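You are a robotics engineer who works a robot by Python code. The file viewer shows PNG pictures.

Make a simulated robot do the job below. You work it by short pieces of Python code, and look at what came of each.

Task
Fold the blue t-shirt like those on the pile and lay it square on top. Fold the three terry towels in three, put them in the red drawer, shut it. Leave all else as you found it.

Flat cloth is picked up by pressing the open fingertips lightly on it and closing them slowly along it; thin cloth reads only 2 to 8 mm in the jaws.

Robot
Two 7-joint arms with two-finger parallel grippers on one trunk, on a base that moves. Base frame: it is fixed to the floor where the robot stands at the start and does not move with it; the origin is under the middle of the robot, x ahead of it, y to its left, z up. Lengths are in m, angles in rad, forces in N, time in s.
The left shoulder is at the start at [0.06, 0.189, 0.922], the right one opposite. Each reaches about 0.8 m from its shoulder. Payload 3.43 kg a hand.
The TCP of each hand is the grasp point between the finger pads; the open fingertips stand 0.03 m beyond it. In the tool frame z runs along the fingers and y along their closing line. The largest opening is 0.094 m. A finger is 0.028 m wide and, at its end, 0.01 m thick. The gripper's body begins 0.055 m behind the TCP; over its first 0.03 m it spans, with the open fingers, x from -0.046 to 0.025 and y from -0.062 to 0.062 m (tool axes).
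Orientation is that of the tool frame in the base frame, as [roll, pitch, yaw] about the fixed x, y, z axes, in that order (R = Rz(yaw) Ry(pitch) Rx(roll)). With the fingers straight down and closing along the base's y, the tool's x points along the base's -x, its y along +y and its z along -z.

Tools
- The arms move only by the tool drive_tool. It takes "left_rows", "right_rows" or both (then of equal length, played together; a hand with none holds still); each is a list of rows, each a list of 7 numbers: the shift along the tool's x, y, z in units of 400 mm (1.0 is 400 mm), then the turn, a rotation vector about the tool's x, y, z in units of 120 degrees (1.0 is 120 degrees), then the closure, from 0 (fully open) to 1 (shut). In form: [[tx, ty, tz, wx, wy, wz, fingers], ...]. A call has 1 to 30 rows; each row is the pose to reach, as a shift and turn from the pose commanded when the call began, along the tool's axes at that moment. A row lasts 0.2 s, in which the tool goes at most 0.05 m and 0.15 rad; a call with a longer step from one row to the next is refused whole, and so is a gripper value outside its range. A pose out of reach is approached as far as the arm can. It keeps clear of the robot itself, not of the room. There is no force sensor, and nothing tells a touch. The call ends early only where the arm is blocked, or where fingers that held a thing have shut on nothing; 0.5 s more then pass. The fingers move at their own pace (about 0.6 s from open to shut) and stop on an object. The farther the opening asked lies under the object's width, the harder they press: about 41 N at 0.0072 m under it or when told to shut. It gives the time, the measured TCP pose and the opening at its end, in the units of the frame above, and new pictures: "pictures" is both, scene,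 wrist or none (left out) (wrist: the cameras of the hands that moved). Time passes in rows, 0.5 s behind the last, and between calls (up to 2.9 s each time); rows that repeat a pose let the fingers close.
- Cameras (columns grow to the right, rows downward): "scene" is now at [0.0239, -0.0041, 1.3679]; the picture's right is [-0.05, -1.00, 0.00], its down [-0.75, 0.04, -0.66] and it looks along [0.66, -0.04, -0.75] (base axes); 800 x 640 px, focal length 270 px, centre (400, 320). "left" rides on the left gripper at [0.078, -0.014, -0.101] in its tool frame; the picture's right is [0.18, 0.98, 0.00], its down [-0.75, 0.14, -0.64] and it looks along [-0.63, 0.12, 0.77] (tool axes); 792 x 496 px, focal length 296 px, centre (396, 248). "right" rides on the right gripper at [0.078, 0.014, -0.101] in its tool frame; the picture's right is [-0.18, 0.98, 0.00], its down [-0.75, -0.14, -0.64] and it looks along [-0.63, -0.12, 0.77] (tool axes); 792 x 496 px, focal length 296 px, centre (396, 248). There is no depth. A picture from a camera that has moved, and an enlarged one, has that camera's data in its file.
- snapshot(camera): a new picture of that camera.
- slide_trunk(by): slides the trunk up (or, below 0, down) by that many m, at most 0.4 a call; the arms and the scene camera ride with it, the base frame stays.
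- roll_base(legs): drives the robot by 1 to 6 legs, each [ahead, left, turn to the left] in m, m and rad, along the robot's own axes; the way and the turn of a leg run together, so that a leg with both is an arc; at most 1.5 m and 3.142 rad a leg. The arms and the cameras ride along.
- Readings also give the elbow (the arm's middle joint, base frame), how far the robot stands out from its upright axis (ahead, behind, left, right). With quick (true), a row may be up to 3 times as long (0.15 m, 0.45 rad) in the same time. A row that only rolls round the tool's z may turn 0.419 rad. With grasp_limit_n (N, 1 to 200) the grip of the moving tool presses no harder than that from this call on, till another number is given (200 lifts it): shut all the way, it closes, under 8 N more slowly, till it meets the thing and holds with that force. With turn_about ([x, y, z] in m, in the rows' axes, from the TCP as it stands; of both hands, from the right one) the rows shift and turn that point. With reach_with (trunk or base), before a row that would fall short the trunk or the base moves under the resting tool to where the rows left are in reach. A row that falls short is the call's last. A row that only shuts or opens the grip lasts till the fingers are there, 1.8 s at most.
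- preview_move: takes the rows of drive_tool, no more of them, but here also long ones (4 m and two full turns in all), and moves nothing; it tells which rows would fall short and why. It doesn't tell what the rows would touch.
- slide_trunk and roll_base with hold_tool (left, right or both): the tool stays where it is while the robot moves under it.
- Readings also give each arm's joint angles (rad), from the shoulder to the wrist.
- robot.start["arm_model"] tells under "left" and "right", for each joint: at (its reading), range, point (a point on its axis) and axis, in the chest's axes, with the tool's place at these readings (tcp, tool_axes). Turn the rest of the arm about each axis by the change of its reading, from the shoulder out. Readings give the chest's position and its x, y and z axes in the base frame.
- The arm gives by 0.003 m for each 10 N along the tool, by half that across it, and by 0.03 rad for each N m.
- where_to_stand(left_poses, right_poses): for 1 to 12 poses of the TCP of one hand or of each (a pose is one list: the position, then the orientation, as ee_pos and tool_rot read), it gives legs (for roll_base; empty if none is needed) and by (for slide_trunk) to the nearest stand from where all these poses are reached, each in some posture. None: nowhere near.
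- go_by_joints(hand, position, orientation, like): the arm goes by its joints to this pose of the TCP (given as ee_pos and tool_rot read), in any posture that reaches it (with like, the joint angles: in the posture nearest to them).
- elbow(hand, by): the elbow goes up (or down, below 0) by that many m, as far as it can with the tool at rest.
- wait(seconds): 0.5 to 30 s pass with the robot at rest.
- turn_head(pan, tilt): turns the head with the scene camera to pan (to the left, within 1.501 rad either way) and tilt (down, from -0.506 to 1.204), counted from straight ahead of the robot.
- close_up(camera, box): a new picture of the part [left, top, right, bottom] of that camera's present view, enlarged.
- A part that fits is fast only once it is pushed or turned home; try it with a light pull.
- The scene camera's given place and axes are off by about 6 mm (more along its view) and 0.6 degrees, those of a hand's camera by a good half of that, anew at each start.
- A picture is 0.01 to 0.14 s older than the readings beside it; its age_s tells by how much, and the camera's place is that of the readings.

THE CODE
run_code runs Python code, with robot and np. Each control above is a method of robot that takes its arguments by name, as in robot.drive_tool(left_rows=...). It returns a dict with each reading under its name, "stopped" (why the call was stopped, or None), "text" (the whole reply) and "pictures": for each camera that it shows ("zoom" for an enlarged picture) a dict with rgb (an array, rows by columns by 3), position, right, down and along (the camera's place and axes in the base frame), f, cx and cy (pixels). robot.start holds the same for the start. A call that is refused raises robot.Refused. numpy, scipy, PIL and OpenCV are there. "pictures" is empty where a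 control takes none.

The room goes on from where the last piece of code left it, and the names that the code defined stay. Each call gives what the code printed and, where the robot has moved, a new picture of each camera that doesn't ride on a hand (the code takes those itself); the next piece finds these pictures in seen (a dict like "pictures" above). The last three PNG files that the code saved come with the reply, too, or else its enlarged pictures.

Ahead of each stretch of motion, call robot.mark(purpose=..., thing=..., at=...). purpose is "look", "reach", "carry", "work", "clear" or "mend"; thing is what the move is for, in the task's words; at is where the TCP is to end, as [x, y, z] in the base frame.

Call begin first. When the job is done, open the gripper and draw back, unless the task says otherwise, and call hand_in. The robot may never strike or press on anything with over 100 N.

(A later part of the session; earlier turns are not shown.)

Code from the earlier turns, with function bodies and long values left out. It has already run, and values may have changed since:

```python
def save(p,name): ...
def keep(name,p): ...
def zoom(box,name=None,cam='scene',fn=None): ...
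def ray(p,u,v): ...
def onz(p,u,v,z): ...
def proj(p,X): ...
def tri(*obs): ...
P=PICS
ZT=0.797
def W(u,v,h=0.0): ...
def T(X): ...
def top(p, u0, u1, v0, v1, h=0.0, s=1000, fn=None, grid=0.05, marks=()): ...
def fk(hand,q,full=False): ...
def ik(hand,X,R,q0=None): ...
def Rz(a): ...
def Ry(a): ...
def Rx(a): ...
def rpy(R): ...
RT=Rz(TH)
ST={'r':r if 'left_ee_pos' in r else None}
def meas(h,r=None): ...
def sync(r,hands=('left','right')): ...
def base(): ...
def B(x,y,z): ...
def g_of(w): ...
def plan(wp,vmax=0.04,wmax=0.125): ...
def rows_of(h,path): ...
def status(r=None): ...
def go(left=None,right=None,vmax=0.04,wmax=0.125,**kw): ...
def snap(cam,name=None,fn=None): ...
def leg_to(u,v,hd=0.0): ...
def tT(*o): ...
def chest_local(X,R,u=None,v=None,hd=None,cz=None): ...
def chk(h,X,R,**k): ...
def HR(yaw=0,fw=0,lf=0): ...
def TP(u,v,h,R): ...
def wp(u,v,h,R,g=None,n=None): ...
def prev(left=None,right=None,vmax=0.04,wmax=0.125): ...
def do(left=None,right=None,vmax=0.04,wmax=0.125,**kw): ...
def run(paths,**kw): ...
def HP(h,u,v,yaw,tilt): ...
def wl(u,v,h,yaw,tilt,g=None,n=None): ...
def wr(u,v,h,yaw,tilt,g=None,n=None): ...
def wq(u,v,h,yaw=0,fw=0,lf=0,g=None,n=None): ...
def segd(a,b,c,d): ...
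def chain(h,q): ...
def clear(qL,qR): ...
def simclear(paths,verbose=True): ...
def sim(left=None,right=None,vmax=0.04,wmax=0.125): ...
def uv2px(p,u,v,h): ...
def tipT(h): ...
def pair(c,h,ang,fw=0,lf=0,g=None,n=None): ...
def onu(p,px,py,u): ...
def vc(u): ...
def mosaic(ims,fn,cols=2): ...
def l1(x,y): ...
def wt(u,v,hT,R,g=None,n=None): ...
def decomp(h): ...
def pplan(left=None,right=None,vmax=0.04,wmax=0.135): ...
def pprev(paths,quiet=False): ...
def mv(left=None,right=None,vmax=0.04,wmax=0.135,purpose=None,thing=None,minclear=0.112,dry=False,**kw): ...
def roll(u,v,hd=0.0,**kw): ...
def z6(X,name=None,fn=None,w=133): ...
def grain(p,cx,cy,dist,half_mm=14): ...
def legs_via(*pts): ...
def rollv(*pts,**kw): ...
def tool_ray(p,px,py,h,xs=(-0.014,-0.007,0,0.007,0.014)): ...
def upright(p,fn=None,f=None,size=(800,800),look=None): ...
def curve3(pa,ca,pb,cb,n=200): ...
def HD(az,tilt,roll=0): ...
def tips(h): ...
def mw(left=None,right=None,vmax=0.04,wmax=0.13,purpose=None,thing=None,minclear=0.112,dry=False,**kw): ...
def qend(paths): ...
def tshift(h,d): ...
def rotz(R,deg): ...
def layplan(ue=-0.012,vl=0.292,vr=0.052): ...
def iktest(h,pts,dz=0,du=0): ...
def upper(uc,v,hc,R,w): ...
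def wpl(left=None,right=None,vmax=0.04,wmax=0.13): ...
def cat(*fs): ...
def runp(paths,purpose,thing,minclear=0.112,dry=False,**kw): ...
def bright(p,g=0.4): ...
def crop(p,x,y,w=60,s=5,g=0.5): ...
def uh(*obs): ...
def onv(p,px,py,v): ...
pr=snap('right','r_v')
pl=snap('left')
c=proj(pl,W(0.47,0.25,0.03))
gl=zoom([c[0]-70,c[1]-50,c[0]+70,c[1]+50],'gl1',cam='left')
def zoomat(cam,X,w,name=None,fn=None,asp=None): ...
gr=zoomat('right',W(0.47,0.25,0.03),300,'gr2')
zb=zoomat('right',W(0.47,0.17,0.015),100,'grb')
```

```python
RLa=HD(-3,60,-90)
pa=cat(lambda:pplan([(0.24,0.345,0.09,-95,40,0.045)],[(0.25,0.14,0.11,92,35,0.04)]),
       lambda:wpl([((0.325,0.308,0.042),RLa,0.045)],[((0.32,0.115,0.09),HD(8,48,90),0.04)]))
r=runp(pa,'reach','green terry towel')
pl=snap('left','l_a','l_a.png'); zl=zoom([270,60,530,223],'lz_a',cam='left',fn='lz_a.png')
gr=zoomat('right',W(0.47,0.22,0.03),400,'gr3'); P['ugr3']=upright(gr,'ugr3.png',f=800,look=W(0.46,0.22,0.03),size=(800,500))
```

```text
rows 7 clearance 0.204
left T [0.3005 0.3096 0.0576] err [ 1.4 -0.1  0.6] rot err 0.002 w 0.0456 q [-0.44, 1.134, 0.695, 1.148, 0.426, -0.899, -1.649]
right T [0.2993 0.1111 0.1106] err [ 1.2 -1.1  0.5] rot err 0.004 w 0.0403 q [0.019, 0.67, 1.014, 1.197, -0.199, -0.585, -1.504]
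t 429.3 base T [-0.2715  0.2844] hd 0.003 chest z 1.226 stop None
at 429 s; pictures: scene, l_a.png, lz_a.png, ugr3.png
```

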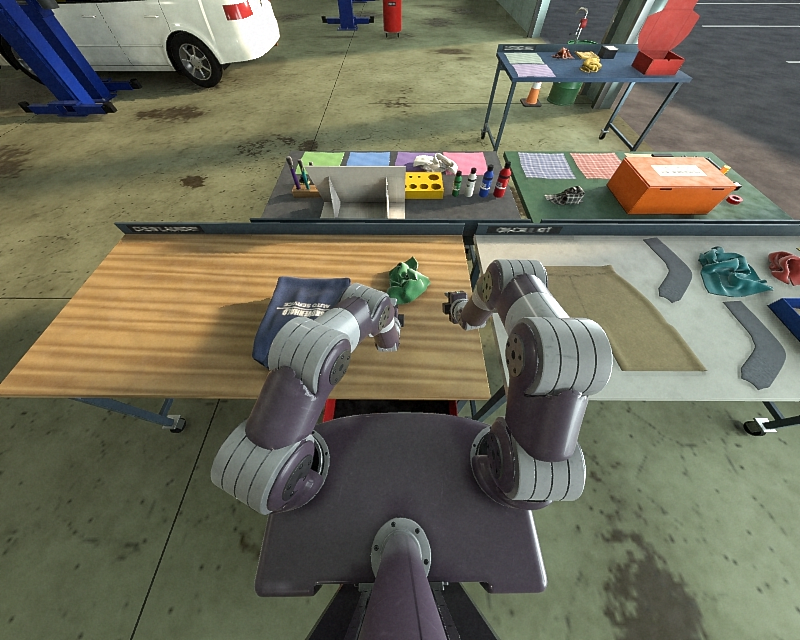

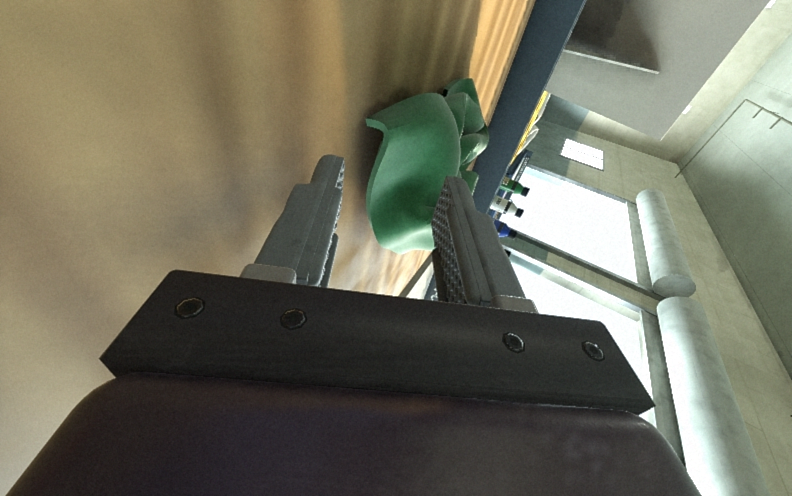

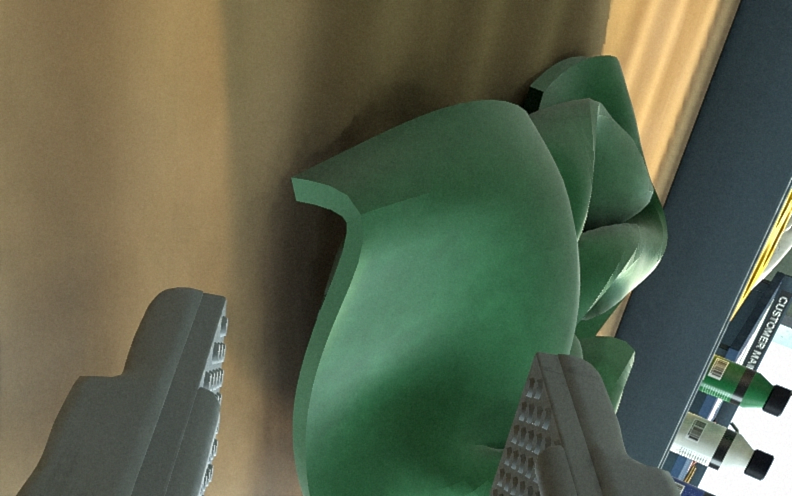

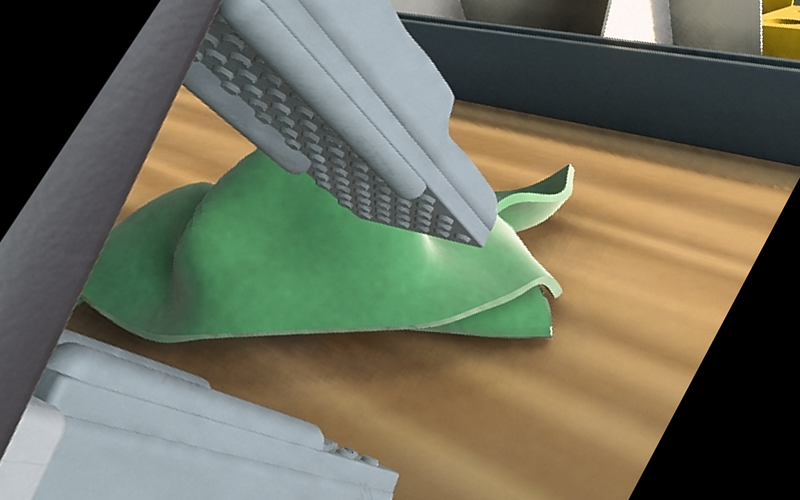

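```python
print('A tip',tT((P['lz_a'],295,188),(P['ugl1'],325,457)),tT((P['lz_a'],295,188),(P['g2'],245,527)))
print('A bend',tT((P['lz_a'],356,217),(P['ugl1'],326,417)),tT((P['lz_a'],356,217),(P['g2'],240,518)))
e=curve3(P['lz_a'],[(348,260),(325,310),(303,400)],P['g2'],[(238,517),(280,519),(330,520),(380,516),(420,503),(450,478)])
tool_ray(P['lz_a'],225,296,'left',(0.014,))
zb=zoomat('right',W(0.48,0.17,0.015),130,'grb3'); P['ugrb3']=upright(zb,'ugrb3.png',f=2200,look=W(0.48,0.175,0.015),size=(700,500))
print('B',tT((P['ugr3'],548,278),(P['ugrb'],458,153)),tT((P['ugr3'],548,278),(P['g2'],558,312)))
print('low',tT((P['ugr3'],551,336),(P['ugrb'],497,297)),tT((P['ugr3'],551,336),(P['g2'],576,353)))
```

```text
A tip (array([ 0.3795,  0.3186, -0.0126]), [0.0, 0.0]) (array([ 0.3634,  0.3276, -0.0005]), [0.0022, 0.0022])
A bend (array([0.3811, 0.3171, 0.0024]), [0.0003, 0.0003]) (array([0.3564, 0.3294, 0.0173]), [0.0018, 0.0018])
(348, 260) [268. 518.] [0.361 0.317 0.013] 0.0001
(325, 310) [299. 519.] [0.365 0.303 0.007] 0.0
(303, 400) [355. 518.] [0.37  0.275 0.001] 0.0
[ 0.014  -0.0285  0.0401]
B (array([0.4798, 0.16  , 0.0294]), [0.0009, 0.0009]) (array([0.4914, 0.1691, 0.0194]), [0.0028, 0.0028])
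low (array([0.4661, 0.1494, 0.0127]), [0.0004, 0.0004]) (array([0.4797, 0.1589, 0.0009]), [0.0026, 0.0026])
at 429 s; pictures: ugrb3.png
```

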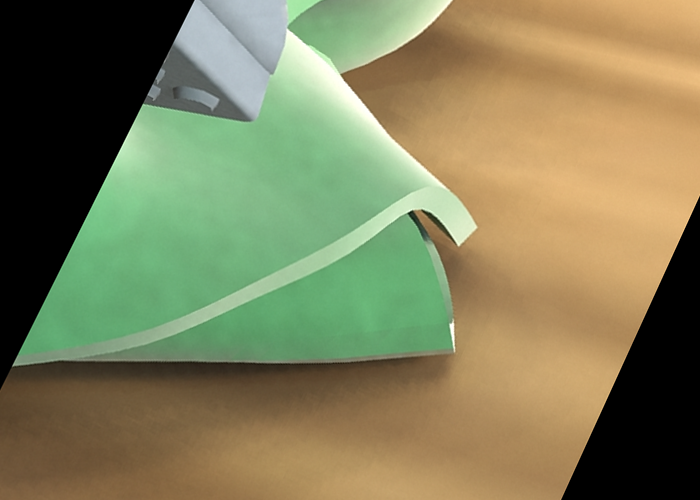

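```python
RLa=HD(-3,69,-90)
r=mw(left=[((0.352,0.306,0.038),RLa,0.055,3)],purpose='reach',thing='green terry towel')
zl=zoom([270,60,530,223],'lz_b',cam='left',fn='lz_b.png')
gr=zoomat('right',W(0.36,0.30,0.02),160,'gr4'); P['ugr4']=upright(gr,'ugr4.png',f=1600,look=W(0.36,0.30,0.02),size=(700,500))
```

```text
rows 3 clearance 0.205
left T [0.3242 0.3079 0.0496] err [0.3 0.4 0.8] rot err 0.007 w 0.0547 q [-0.431, 1.293, 0.651, 0.991, 0.415, -1.012, -1.665]
right T [0.299  0.1111 0.1105] err [ 0.9 -1.   0.4] rot err 0.004 w 0.0403 q [0.019, 0.67, 1.014, 1.197, -0.199, -0.585, -1.504]
t 431.1 base T [-0.2715  0.2844] hd 0.003 chest z 1.226 stop None
at 431 s; pictures: scene, lz_b.png, ugr4.png
```

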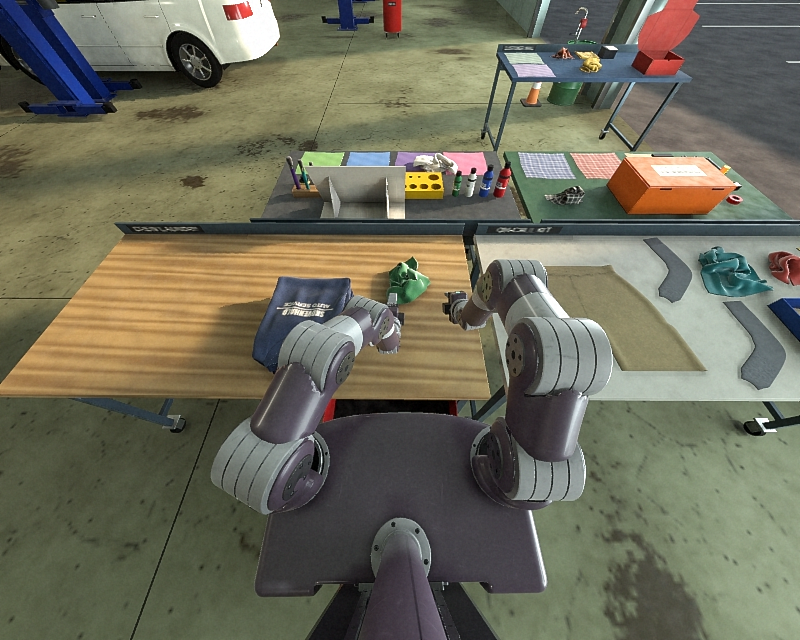

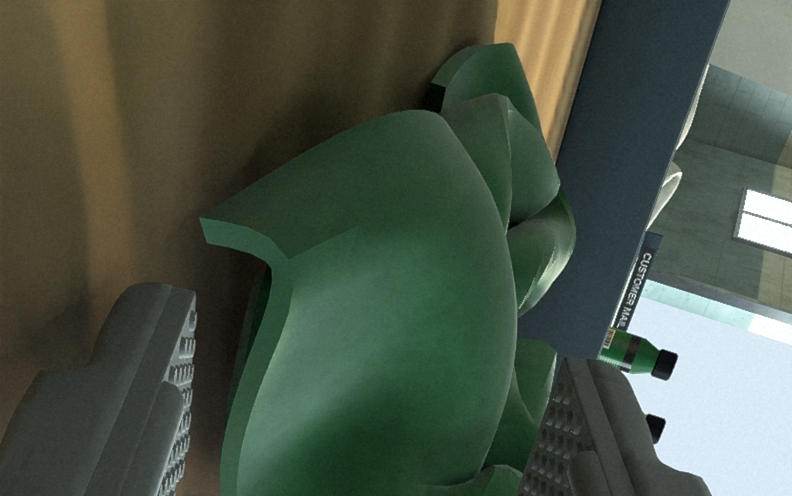

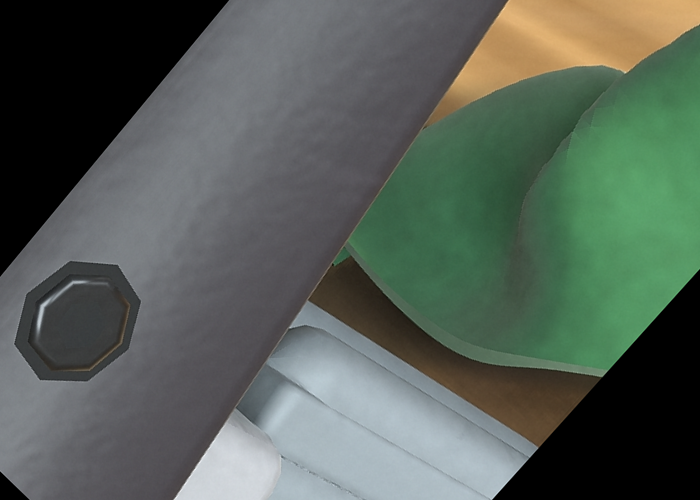

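```python
r=mw(left=[((0.386,0.306,0.037),RLa,0.055,4)],purpose='reach',thing='green terry towel')
zl=zoom([270,60,530,223],'lz_c',cam='left',fn='lz_c.png')
```

```text
rows 4 clearance 0.205
left T [0.3586 0.3081 0.0483] err [0.7 0.5 0.5] rot err 0.007 w 0.0547 q [-0.396, 1.381, 0.557, 0.888, 0.407, -0.909, -1.707]
right T [0.2991 0.1112 0.1105] err [ 1.  -1.   0.4] rot err 0.004 w 0.0403 q [0.019, 0.67, 1.014, 1.197, -0.199, -0.585, -1.504]
t 432.4 base T [-0.2715  0.2844] hd 0.003 chest z 1.226 stop None
at 432 s; pictures: scene, lz_c.png
```

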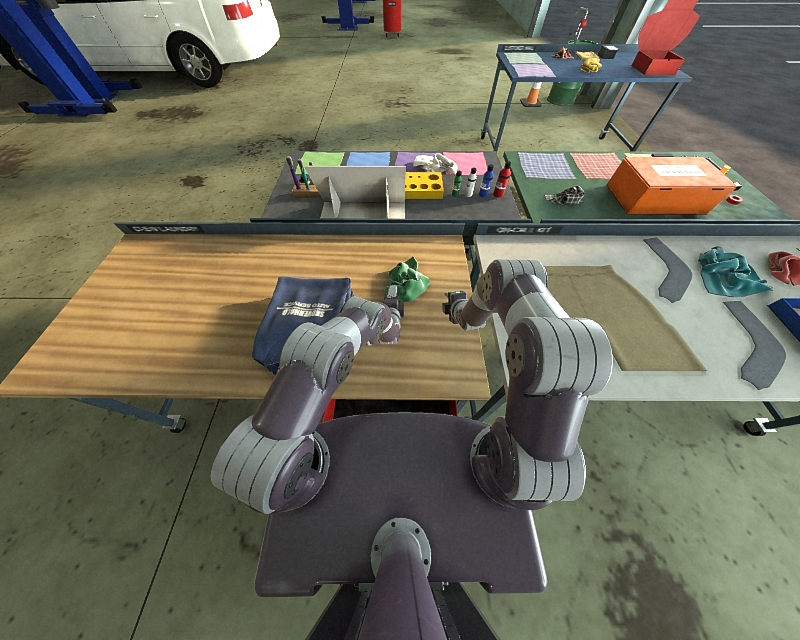

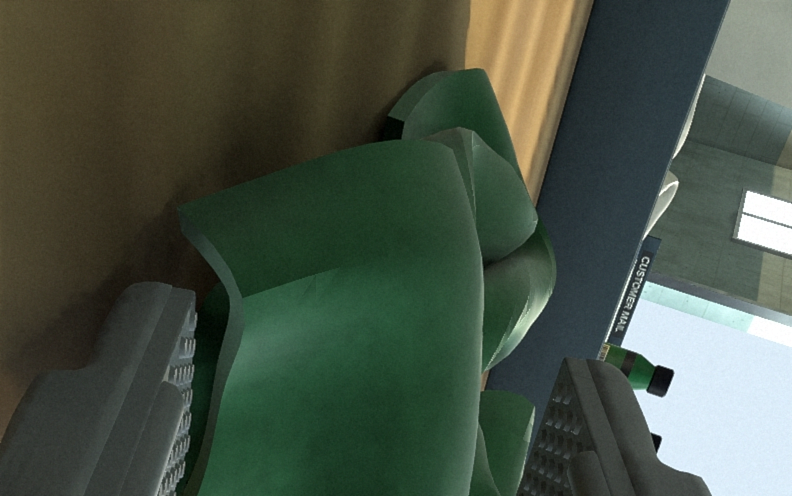

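```python
g3=zoomat('scene',W(0.43,0.27,0.03),80,'g3','g3.png')
gr=zoomat('right',W(0.40,0.28,0.02),200,'gr5'); P['ugr5']=upright(gr,'ugr5.png',f=1400,look=W(0.40,0.28,0.02),size=(700,500))
Xt,Rt=meas('left',ST['r'])
for q in [(0.014,-0.0275,0.0345),(-0.014,-0.0275,0.0345),(0.014,0.0275,0.0345),(-0.014,0.0275,0.0345)]:
    X=Xt+Rt@np.array(q); print(q,np.round(T(X),4),proj(g3,X),proj(P['ugr5'],X),proj(P['lz_c'],X))
```

```text
(0.014, -0.0275, 0.0345) [0.3815 0.3211 0.0103] [276.1566 449.7002] [204.9354 245.0051] [225.1428 312.5116]
(-0.014, -0.0275, 0.0345) [0.3801 0.2932 0.0101] [347.1679 453.195 ] [254.0656 286.3039] [213.6383 459.5997]
(0.014, 0.0275, 0.0345) [0.4014 0.3199 0.0615] [277.1103 327.3071] [267.0881  46.1495] [558.45   370.4333]
(-0.014, 0.0275, 0.0345) [0.4    0.2919 0.0614] [350.3743 330.8216] [322.0955  76.1957] [512.1382 505.6025]
at 432 s; pictures: g3.png, ugr5.png
```

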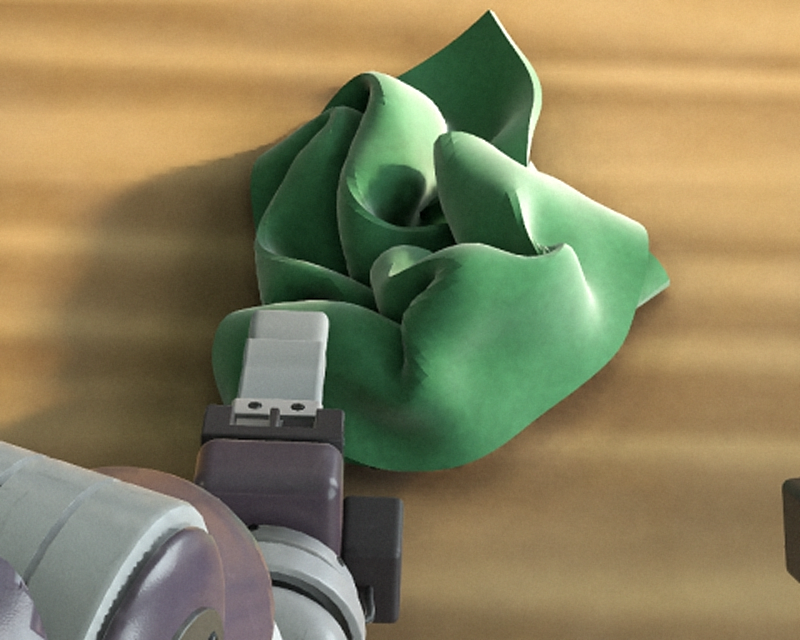

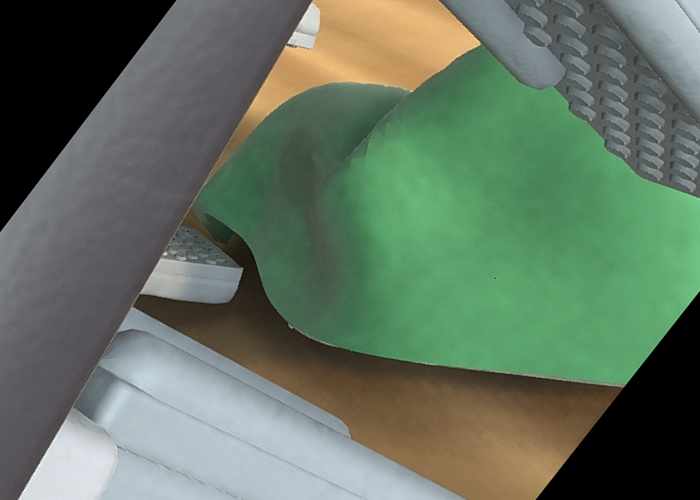

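```python
def lower(uc,v,hc,R,w):
    "tips centre such that the near/lower finger's inner tip edge is at (uc,v,hc)"
    y=RT.T@R[:,1]; z=RT.T@R[:,2]; y=y if y[2]>0 else -y
    return np.array([uc,v,hc])+y*w/2-0.0045*z
RLb=HP('left',0.39,0.31,-98,36)
L=[(lower(0.380,0.309,0.008,HD(-9,52,-89),0.048),HD(-9,52,-89),0.048),(lower(0.380,0.311,0.0065,RLb,0.04),RLb,0.04),(lower(0.382,0.311,0.0065,RLb,0.005),RLb,0.004,5),(None,None,0,1)]
r=mw(left=L,purpose='reach',thing='green terry towel')
zl=zoom([270,80,530,243],'lz_d',cam='left',fn='lz_d.png')
gr=zoomat('right',W(0.40,0.28,0.02),200,'gr6'); P['ugr6']=upright(gr,'ugr6.png',f=1400,look=W(0.40,0.28,0.02),size=(700,500))
```

```text
rows 12 clearance 0.207
left T [0.3649 0.3171 0.0379] err [0.7 0.9 2. ] rot err 0.008 w 0.0061 q [-0.271, 1.272, 0.435, 0.89, 0.007, -0.094, -1.456]
right T [0.299  0.1112 0.1106] err [ 0.9 -0.9  0.5] rot err 0.004 w 0.0403 q [0.019, 0.642, 1.058, 1.166, -0.204, -0.567, -1.499]
t 439.8 base T [-0.2715  0.2844] hd 0.003 chest z 1.224 stop None
at 440 s; pictures: scene, lz_d.png, ugr6.png
```

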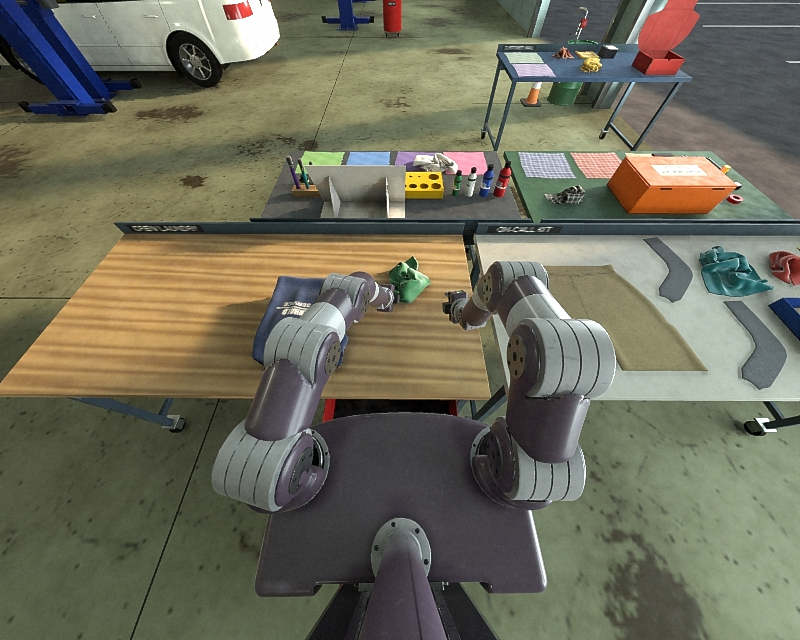

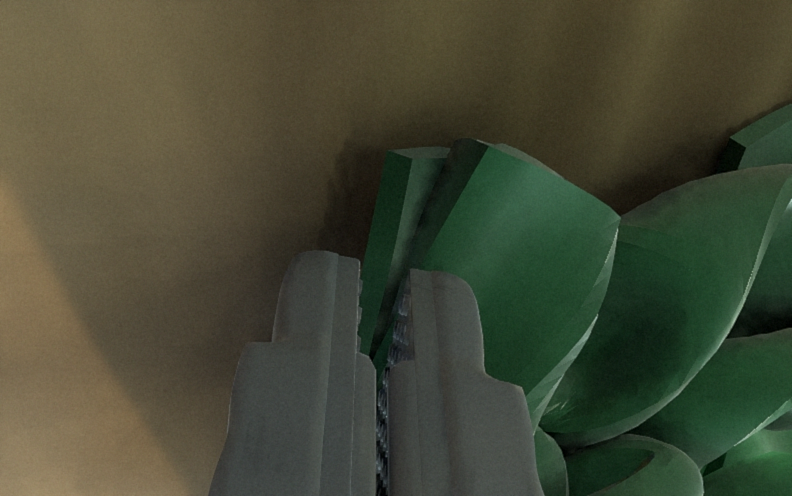

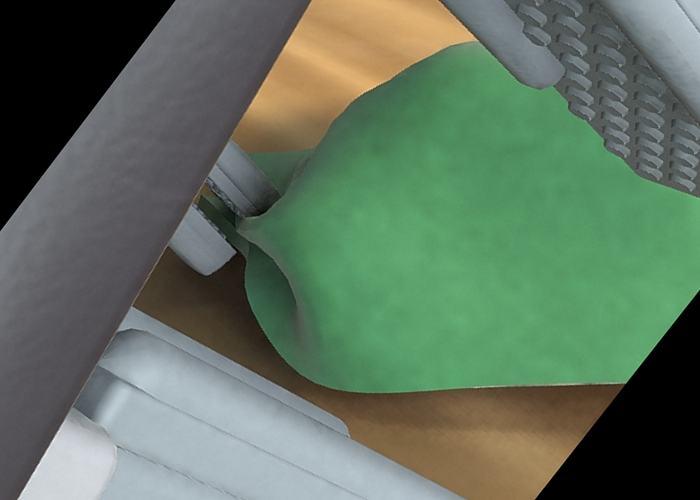

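```python
r=mv(left=[(0.355,0.315,0.06,-98,36,0),(0.27,0.325,0.115,-98,36,0),(0.16,0.335,0.125,-98,38,0)],right=[(0.31,0.10,0.09,None,None,None),(0.29,0.085,0.10,None,None,None),(0.26,0.075,0.11,None,None,None)],vmax=0.03,purpose='work',thing='green terry towel')
g4=zoomat('scene',W(0.36,0.25,0.03),170,'g4','g4.png')
pr=snap('right','gr7'); P['ugr7']=upright(pr,'ugr7.png',f=480,look=W(0.38,0.24,0.03),size=(800,500))
pl=snap('left','gl7'); P['ugl7']=upright(pl,'ugl7.png',f=480,look=W(0.38,0.26,0.03),size=(800,500))
```

```text
rows 10 clearance 0.223
left T [0.1431 0.3422 0.153 ] err [ 0.6  0.7 -0.1] rot err 0.003 w 0.0042 q [-0.36, 0.36, 0.932, 1.857, 0.0, -0.67, -1.358]
right T [0.2398 0.0758 0.1355] err [ 2.  -0.7  0.9] rot err 0.004 w 0.0403 q [0.051, 0.398, 1.192, 1.395, -0.005, -0.682, -1.716]
t 442.4 base T [-0.2715  0.2844] hd 0.003 chest z 1.224 stop None
at 443 s; pictures: scene, g4.png, ugr7.png, ugl7.png
```

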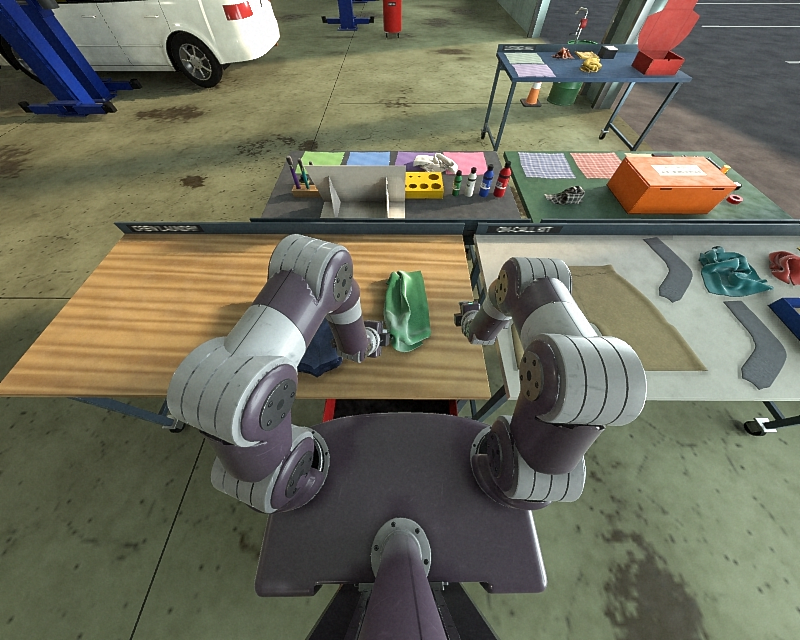

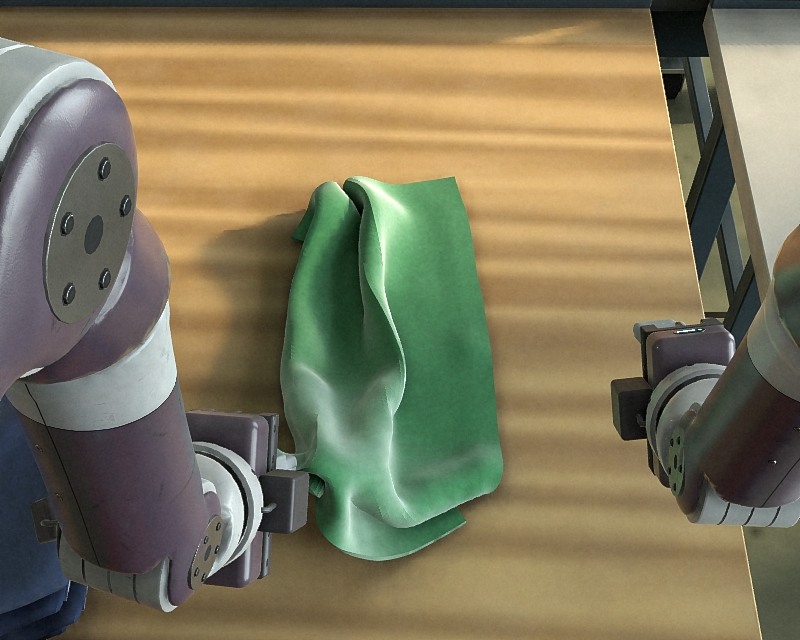

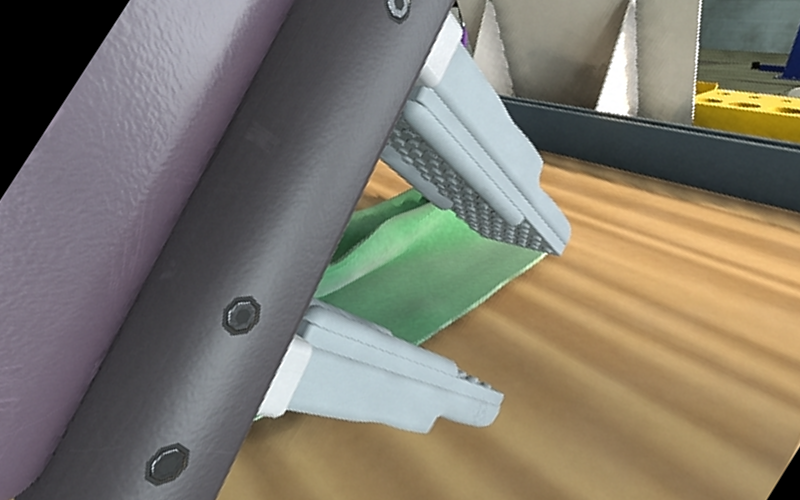

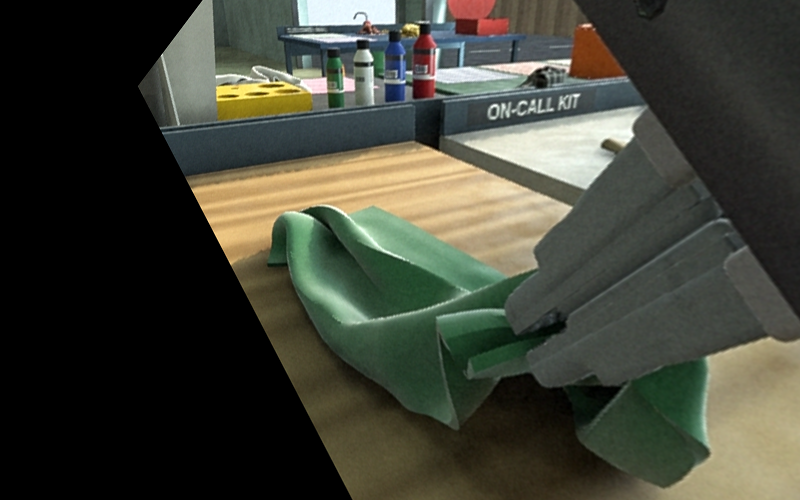

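```python
for px in [(466,522),(430,545),(390,560),(350,553),(455,178),(292,235),(502,470),(410,527),(460,505)]: print(px,np.round(T(onz(P['g4'],*px,ZT+0.006)),3))
r=mv(right=[(0.17,0.12,0.10,98,44,0.04),(0.125,0.175,0.06,98,42,0.04)],purpose='reach',thing='green terry towel')
g5=zoomat('scene',W(0.22,0.24,0.03),110,'g5','g5.png')
pr=snap('right','gr8','gr8.png'); zr=zoom([250,40,520,209],'gz8',cam='right',fn='gz8.png')
```

```text
(466, 522) [0.189 0.205 0.006]
(430, 545) [0.169 0.233 0.006]
(390, 560) [0.157 0.263 0.006]
(350, 553) [0.162 0.292 0.006]
(455, 178) [0.538 0.201 0.006]
(292, 235) [0.47  0.346 0.006]
(502, 470) [0.234 0.175 0.006]
(410, 527) [0.184 0.247 0.006]
(460, 505) [0.203 0.209 0.006]
rows 6 clearance 0.188
left T [0.1428 0.3426 0.1532] err [0.4 1.1 0.1] rot err 0.003 w 0.0042 q [-0.36, 0.36, 0.93, 1.857, 0.0, -0.668, -1.358]
right T [0.1057 0.1701 0.0874] err [ 0.2 -0.4  0.6] rot err 0.004 w 0.0403 q [-0.232, 0.349, 1.407, 1.578, 0.01, -0.925, -1.482]
t 444.9 base T [-0.2715  0.2844] hd 0.003 chest z 1.2239 stop None
at 445 s; pictures: scene, g5.png, gr8.png, gz8.png
```

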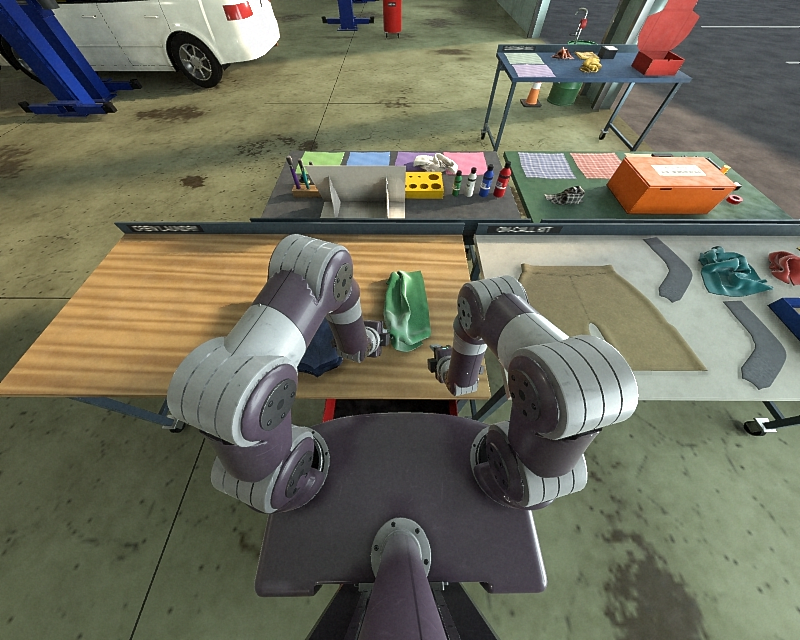

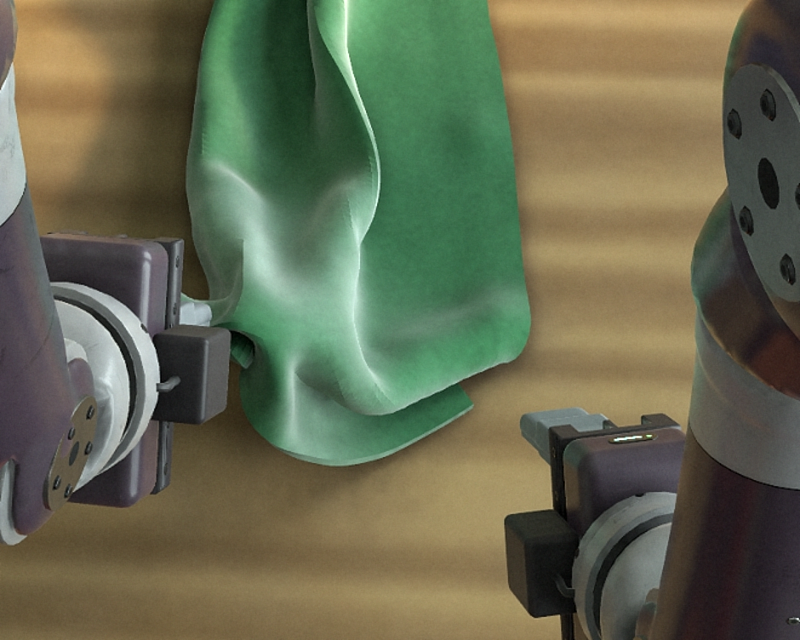

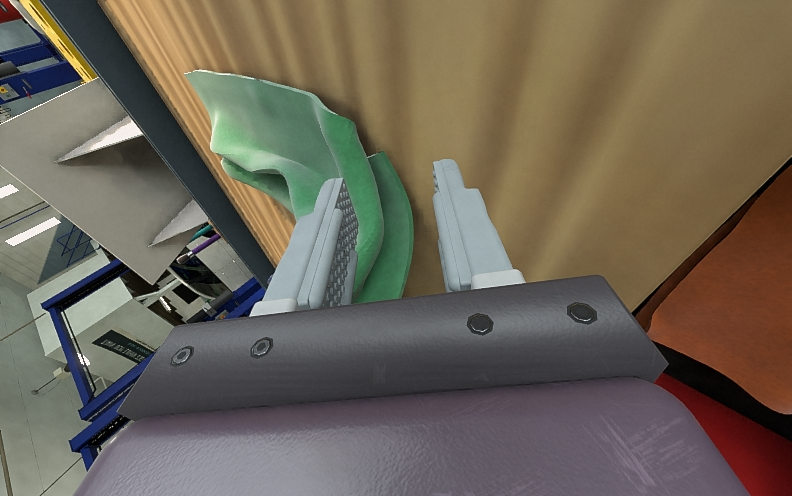

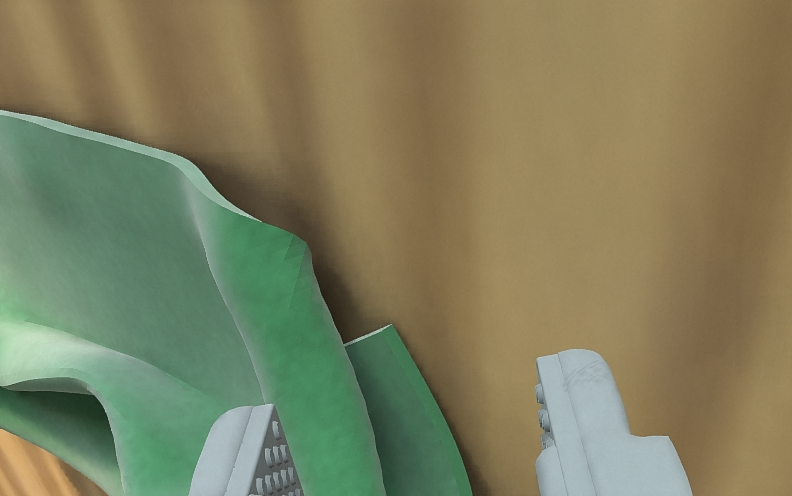

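```python
r=mv(left=[(0.155,0.325,0.22,-98,38,0),(0.15,0.315,0.31,-98,40,0)],right=[(0.12,0.14,0.075,80,46,0.04),(0.125,0.115,0.085,62,50,0.04)],purpose='work',thing='green terry towel')
g6=zoomat('scene',W(0.22,0.26,0.10),150,'g6','g6.png')
pr=snap('right','gr9'); P['ugr9']=upright(pr,'ugr9.png',f=420,look=W(0.2,0.27,0.08),size=(800,600))
```

```text
rows 6 clearance 0.206
left T [0.1318 0.3234 0.3376] err [-0.4  0.7  0.1] rot err 0.005 w 0.0042 q [-0.415, -0.154, 0.623, 2.157, -0.019, -0.183, -1.286]
right T [0.102  0.1135 0.1095] err [-0.1 -0.1  0.7] rot err 0.006 w 0.0403 q [-0.056, 0.311, 1.503, 1.606, 0.003, -1.155, -1.021]
t 446.7 base T [-0.2715  0.2844] hd 0.003 chest z 1.2278 stop None
at 448 s; pictures: scene, g6.png, ugr9.png
```

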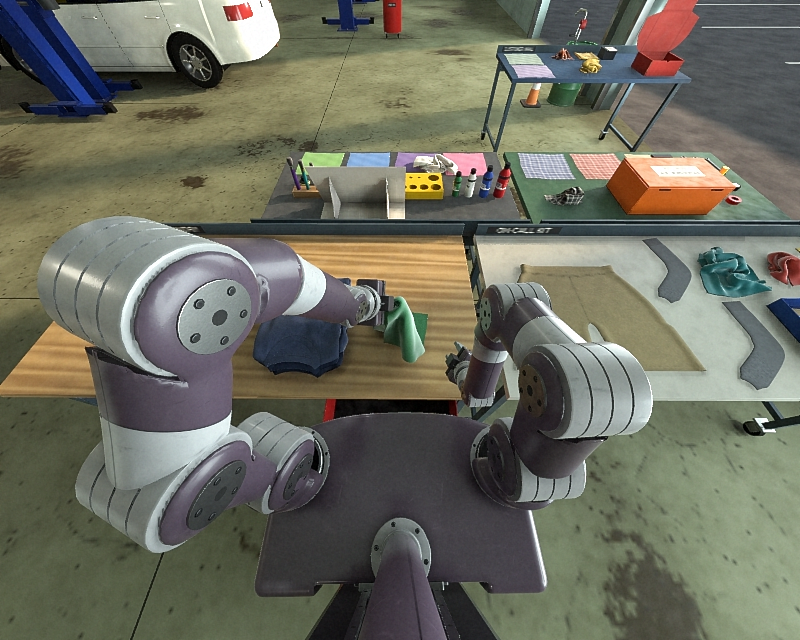

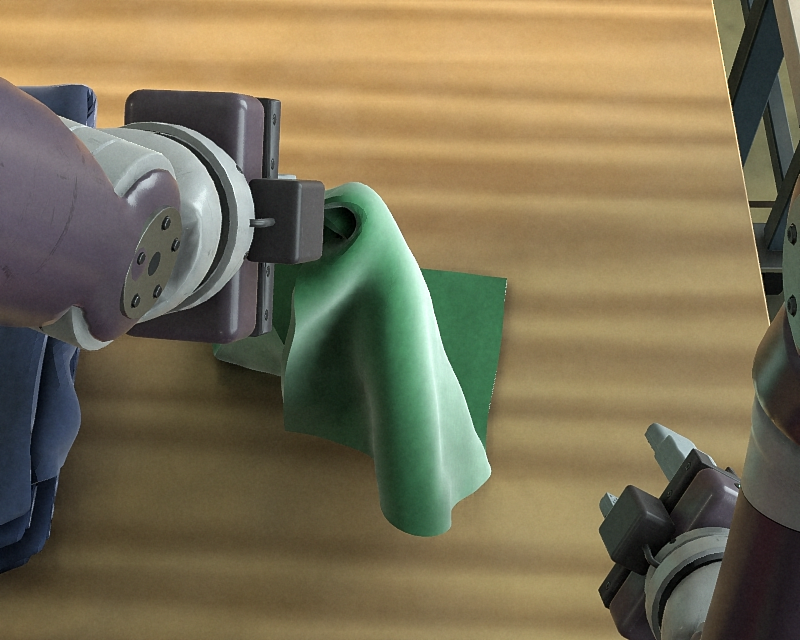

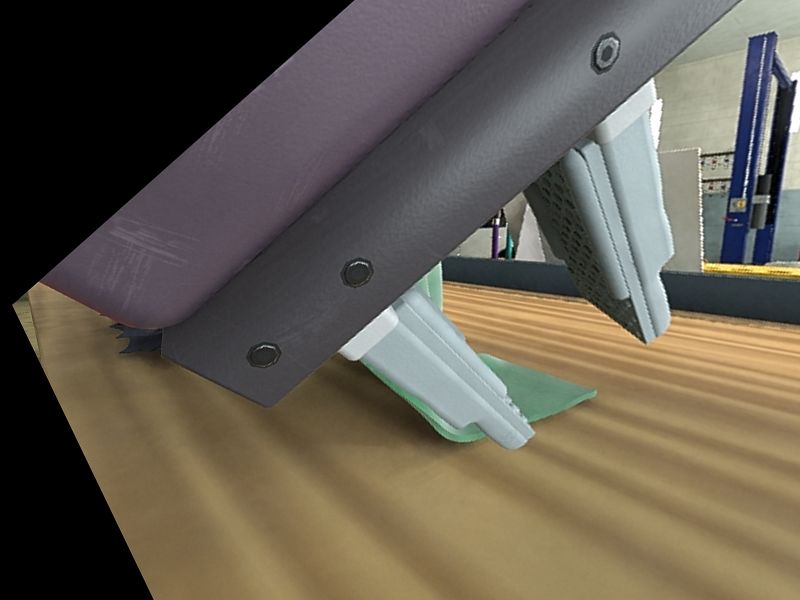

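```python
pl=snap('left','gl9','gl9.png'); P['ugl9']=upright(pl,'ugl9.png',f=420,look=W(0.2,0.30,0.12),size=(800,600))
for px in [(286,432),(372,455),(415,535),(490,472),(283,375),(215,355),(507,279)]:
    print(px,[np.round(T(onz(P['g6'],*px,ZT+h)),3) for h in (0.005,0.05,0.10)])
```

```text
(286, 432) [array([0.194, 0.335, 0.005]), array([0.17 , 0.332, 0.05 ]), array([0.144, 0.329, 0.1  ])]
(372, 455) [array([0.177, 0.277, 0.005]), array([0.154, 0.277, 0.05 ]), array([0.129, 0.278, 0.1  ])]
(415, 535) [array([0.12 , 0.249, 0.005]), array([0.1  , 0.251, 0.05 ]), array([0.078, 0.253, 0.1  ])]
(490, 472) [array([0.165, 0.199, 0.005]), array([0.143, 0.203, 0.05 ]), array([0.118, 0.208, 0.1  ])]
(283, 375) [array([0.238, 0.339, 0.005]), array([0.212, 0.336, 0.05 ]), array([0.183, 0.332, 0.1  ])]
(215, 355) [array([0.254, 0.386, 0.005]), array([0.227, 0.381, 0.05 ]), array([0.197, 0.375, 0.1  ])]
(507, 279) [array([0.319, 0.18 , 0.005]), array([0.289, 0.186, 0.05 ]), array([0.255, 0.192, 0.1  ])]
at 451 s; pictures: gl9.png, ugl9.png
```

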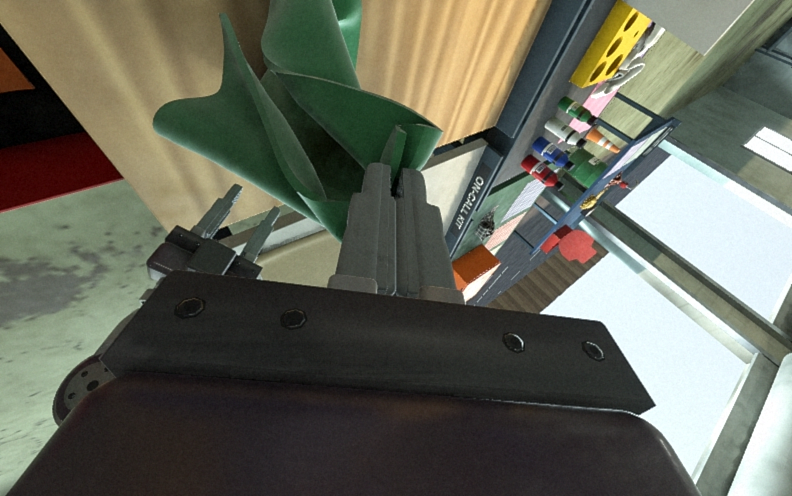

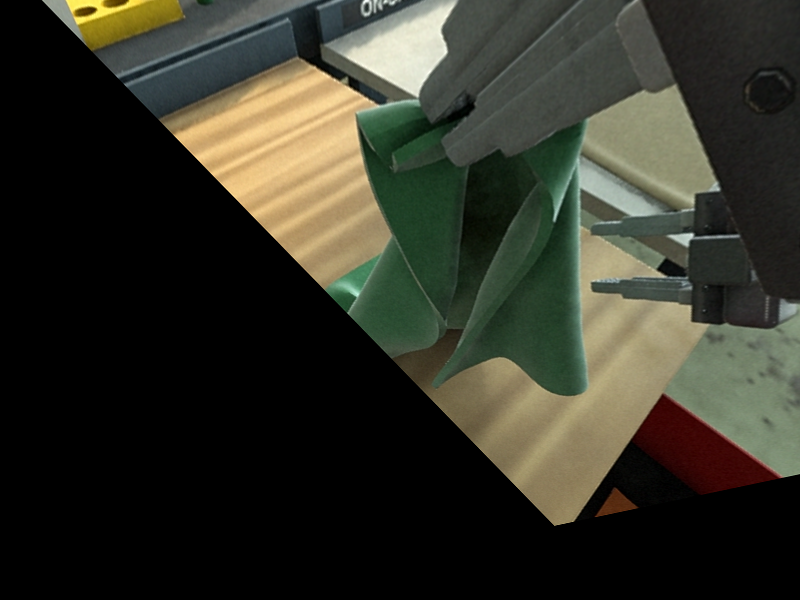

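```python
print(tT((P['ugl9'],433,387),(P['g6'],286,432)))
L=[(0.165,0.32,0.245,-98,40,0),(0.24,0.35,0.185,-98,42,0),(0.32,0.385,0.15,-98,44,0)]
R_=[(0.12,0.12,0.09,50,40,0.04),(0.11,0.15,0.10,38,28,0.04),(0.10,0.19,0.11,25,15,0.04)]
r=mv(left=L,right=R_,vmax=0.035,purpose='work',thing='green terry towel')
g7=zoomat('scene',W(0.24,0.28,0.05),150,'g7','g7.png')
pr=snap('right','gr10','gr10.png')
```

```text
(array([0.138 , 0.3296, 0.1088]), [0.0016, 0.0016])
rows 9 clearance 0.248
left T [0.2997 0.3891 0.1766] err [0.4 0.6 0.5] rot err 0.005 w 0.0042 q [-0.169, 0.593, 0.726, 1.478, 0.0, -0.422, -1.545]
right T [0.0937 0.1878 0.1431] err [ 1.1 -0.2 -0.4] rot err 0.003 w 0.0403 q [-0.293, 0.199, 1.042, 1.773, 0.031, -0.14, -0.166]
t 454.8 base T [-0.2715  0.2844] hd 0.003 chest z 1.2278 stop None
at 455 s; pictures: scene, g7.png, gr10.png
```

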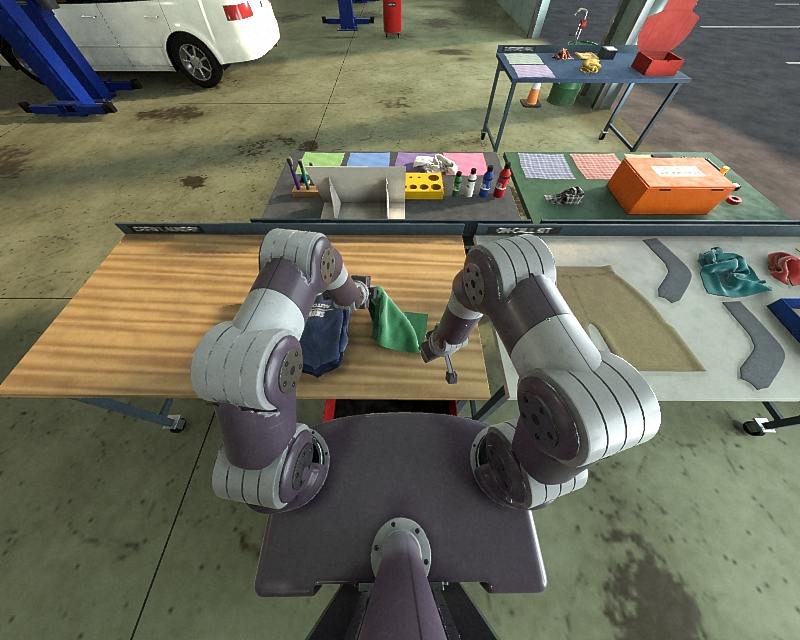

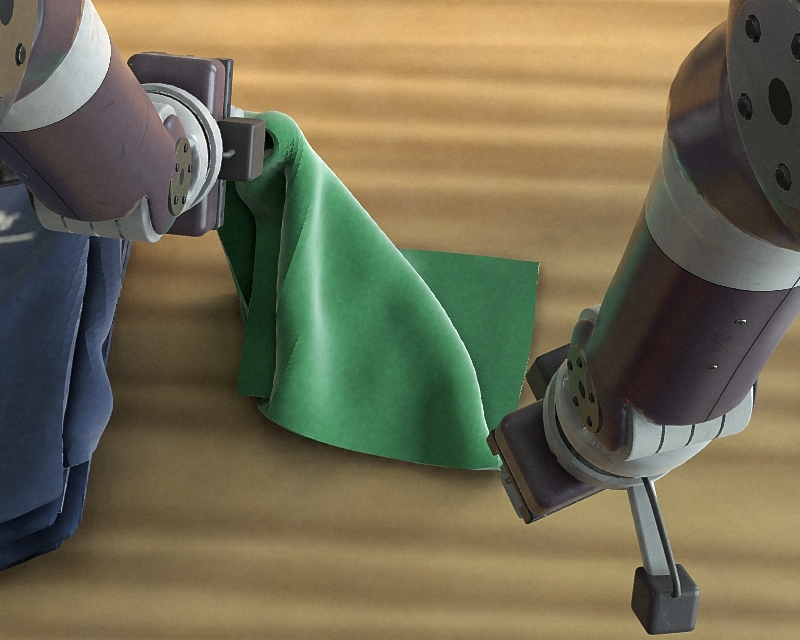

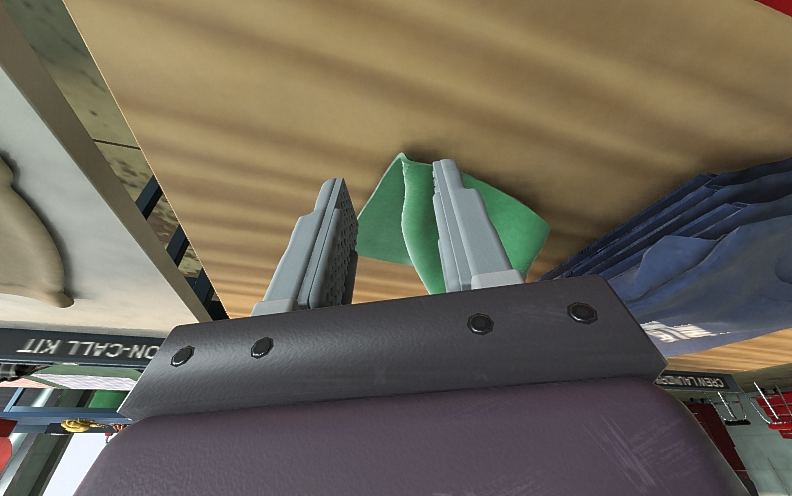

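```python
Xb=W(0.225,0.355,0.01)
g8=zoomat('scene',Xb,50,'g8','g8.png')
z=zoomat('right',Xb,110,'grz11'); P['ugr11']=upright(z,'ugr11.png',f=2000,look=Xb,size=(700,500))
pl=snap('left','gl11'); print(proj(pl,Xb)); P['ugl11']=upright(pl,'ugl11.png',f=500,look=W(0.27,0.35,0.04),size=(700,600))
```

```text
[130.3024 180.224 ]
at 455 s; pictures: g8.png, ugr11.png, ugl11.png
```

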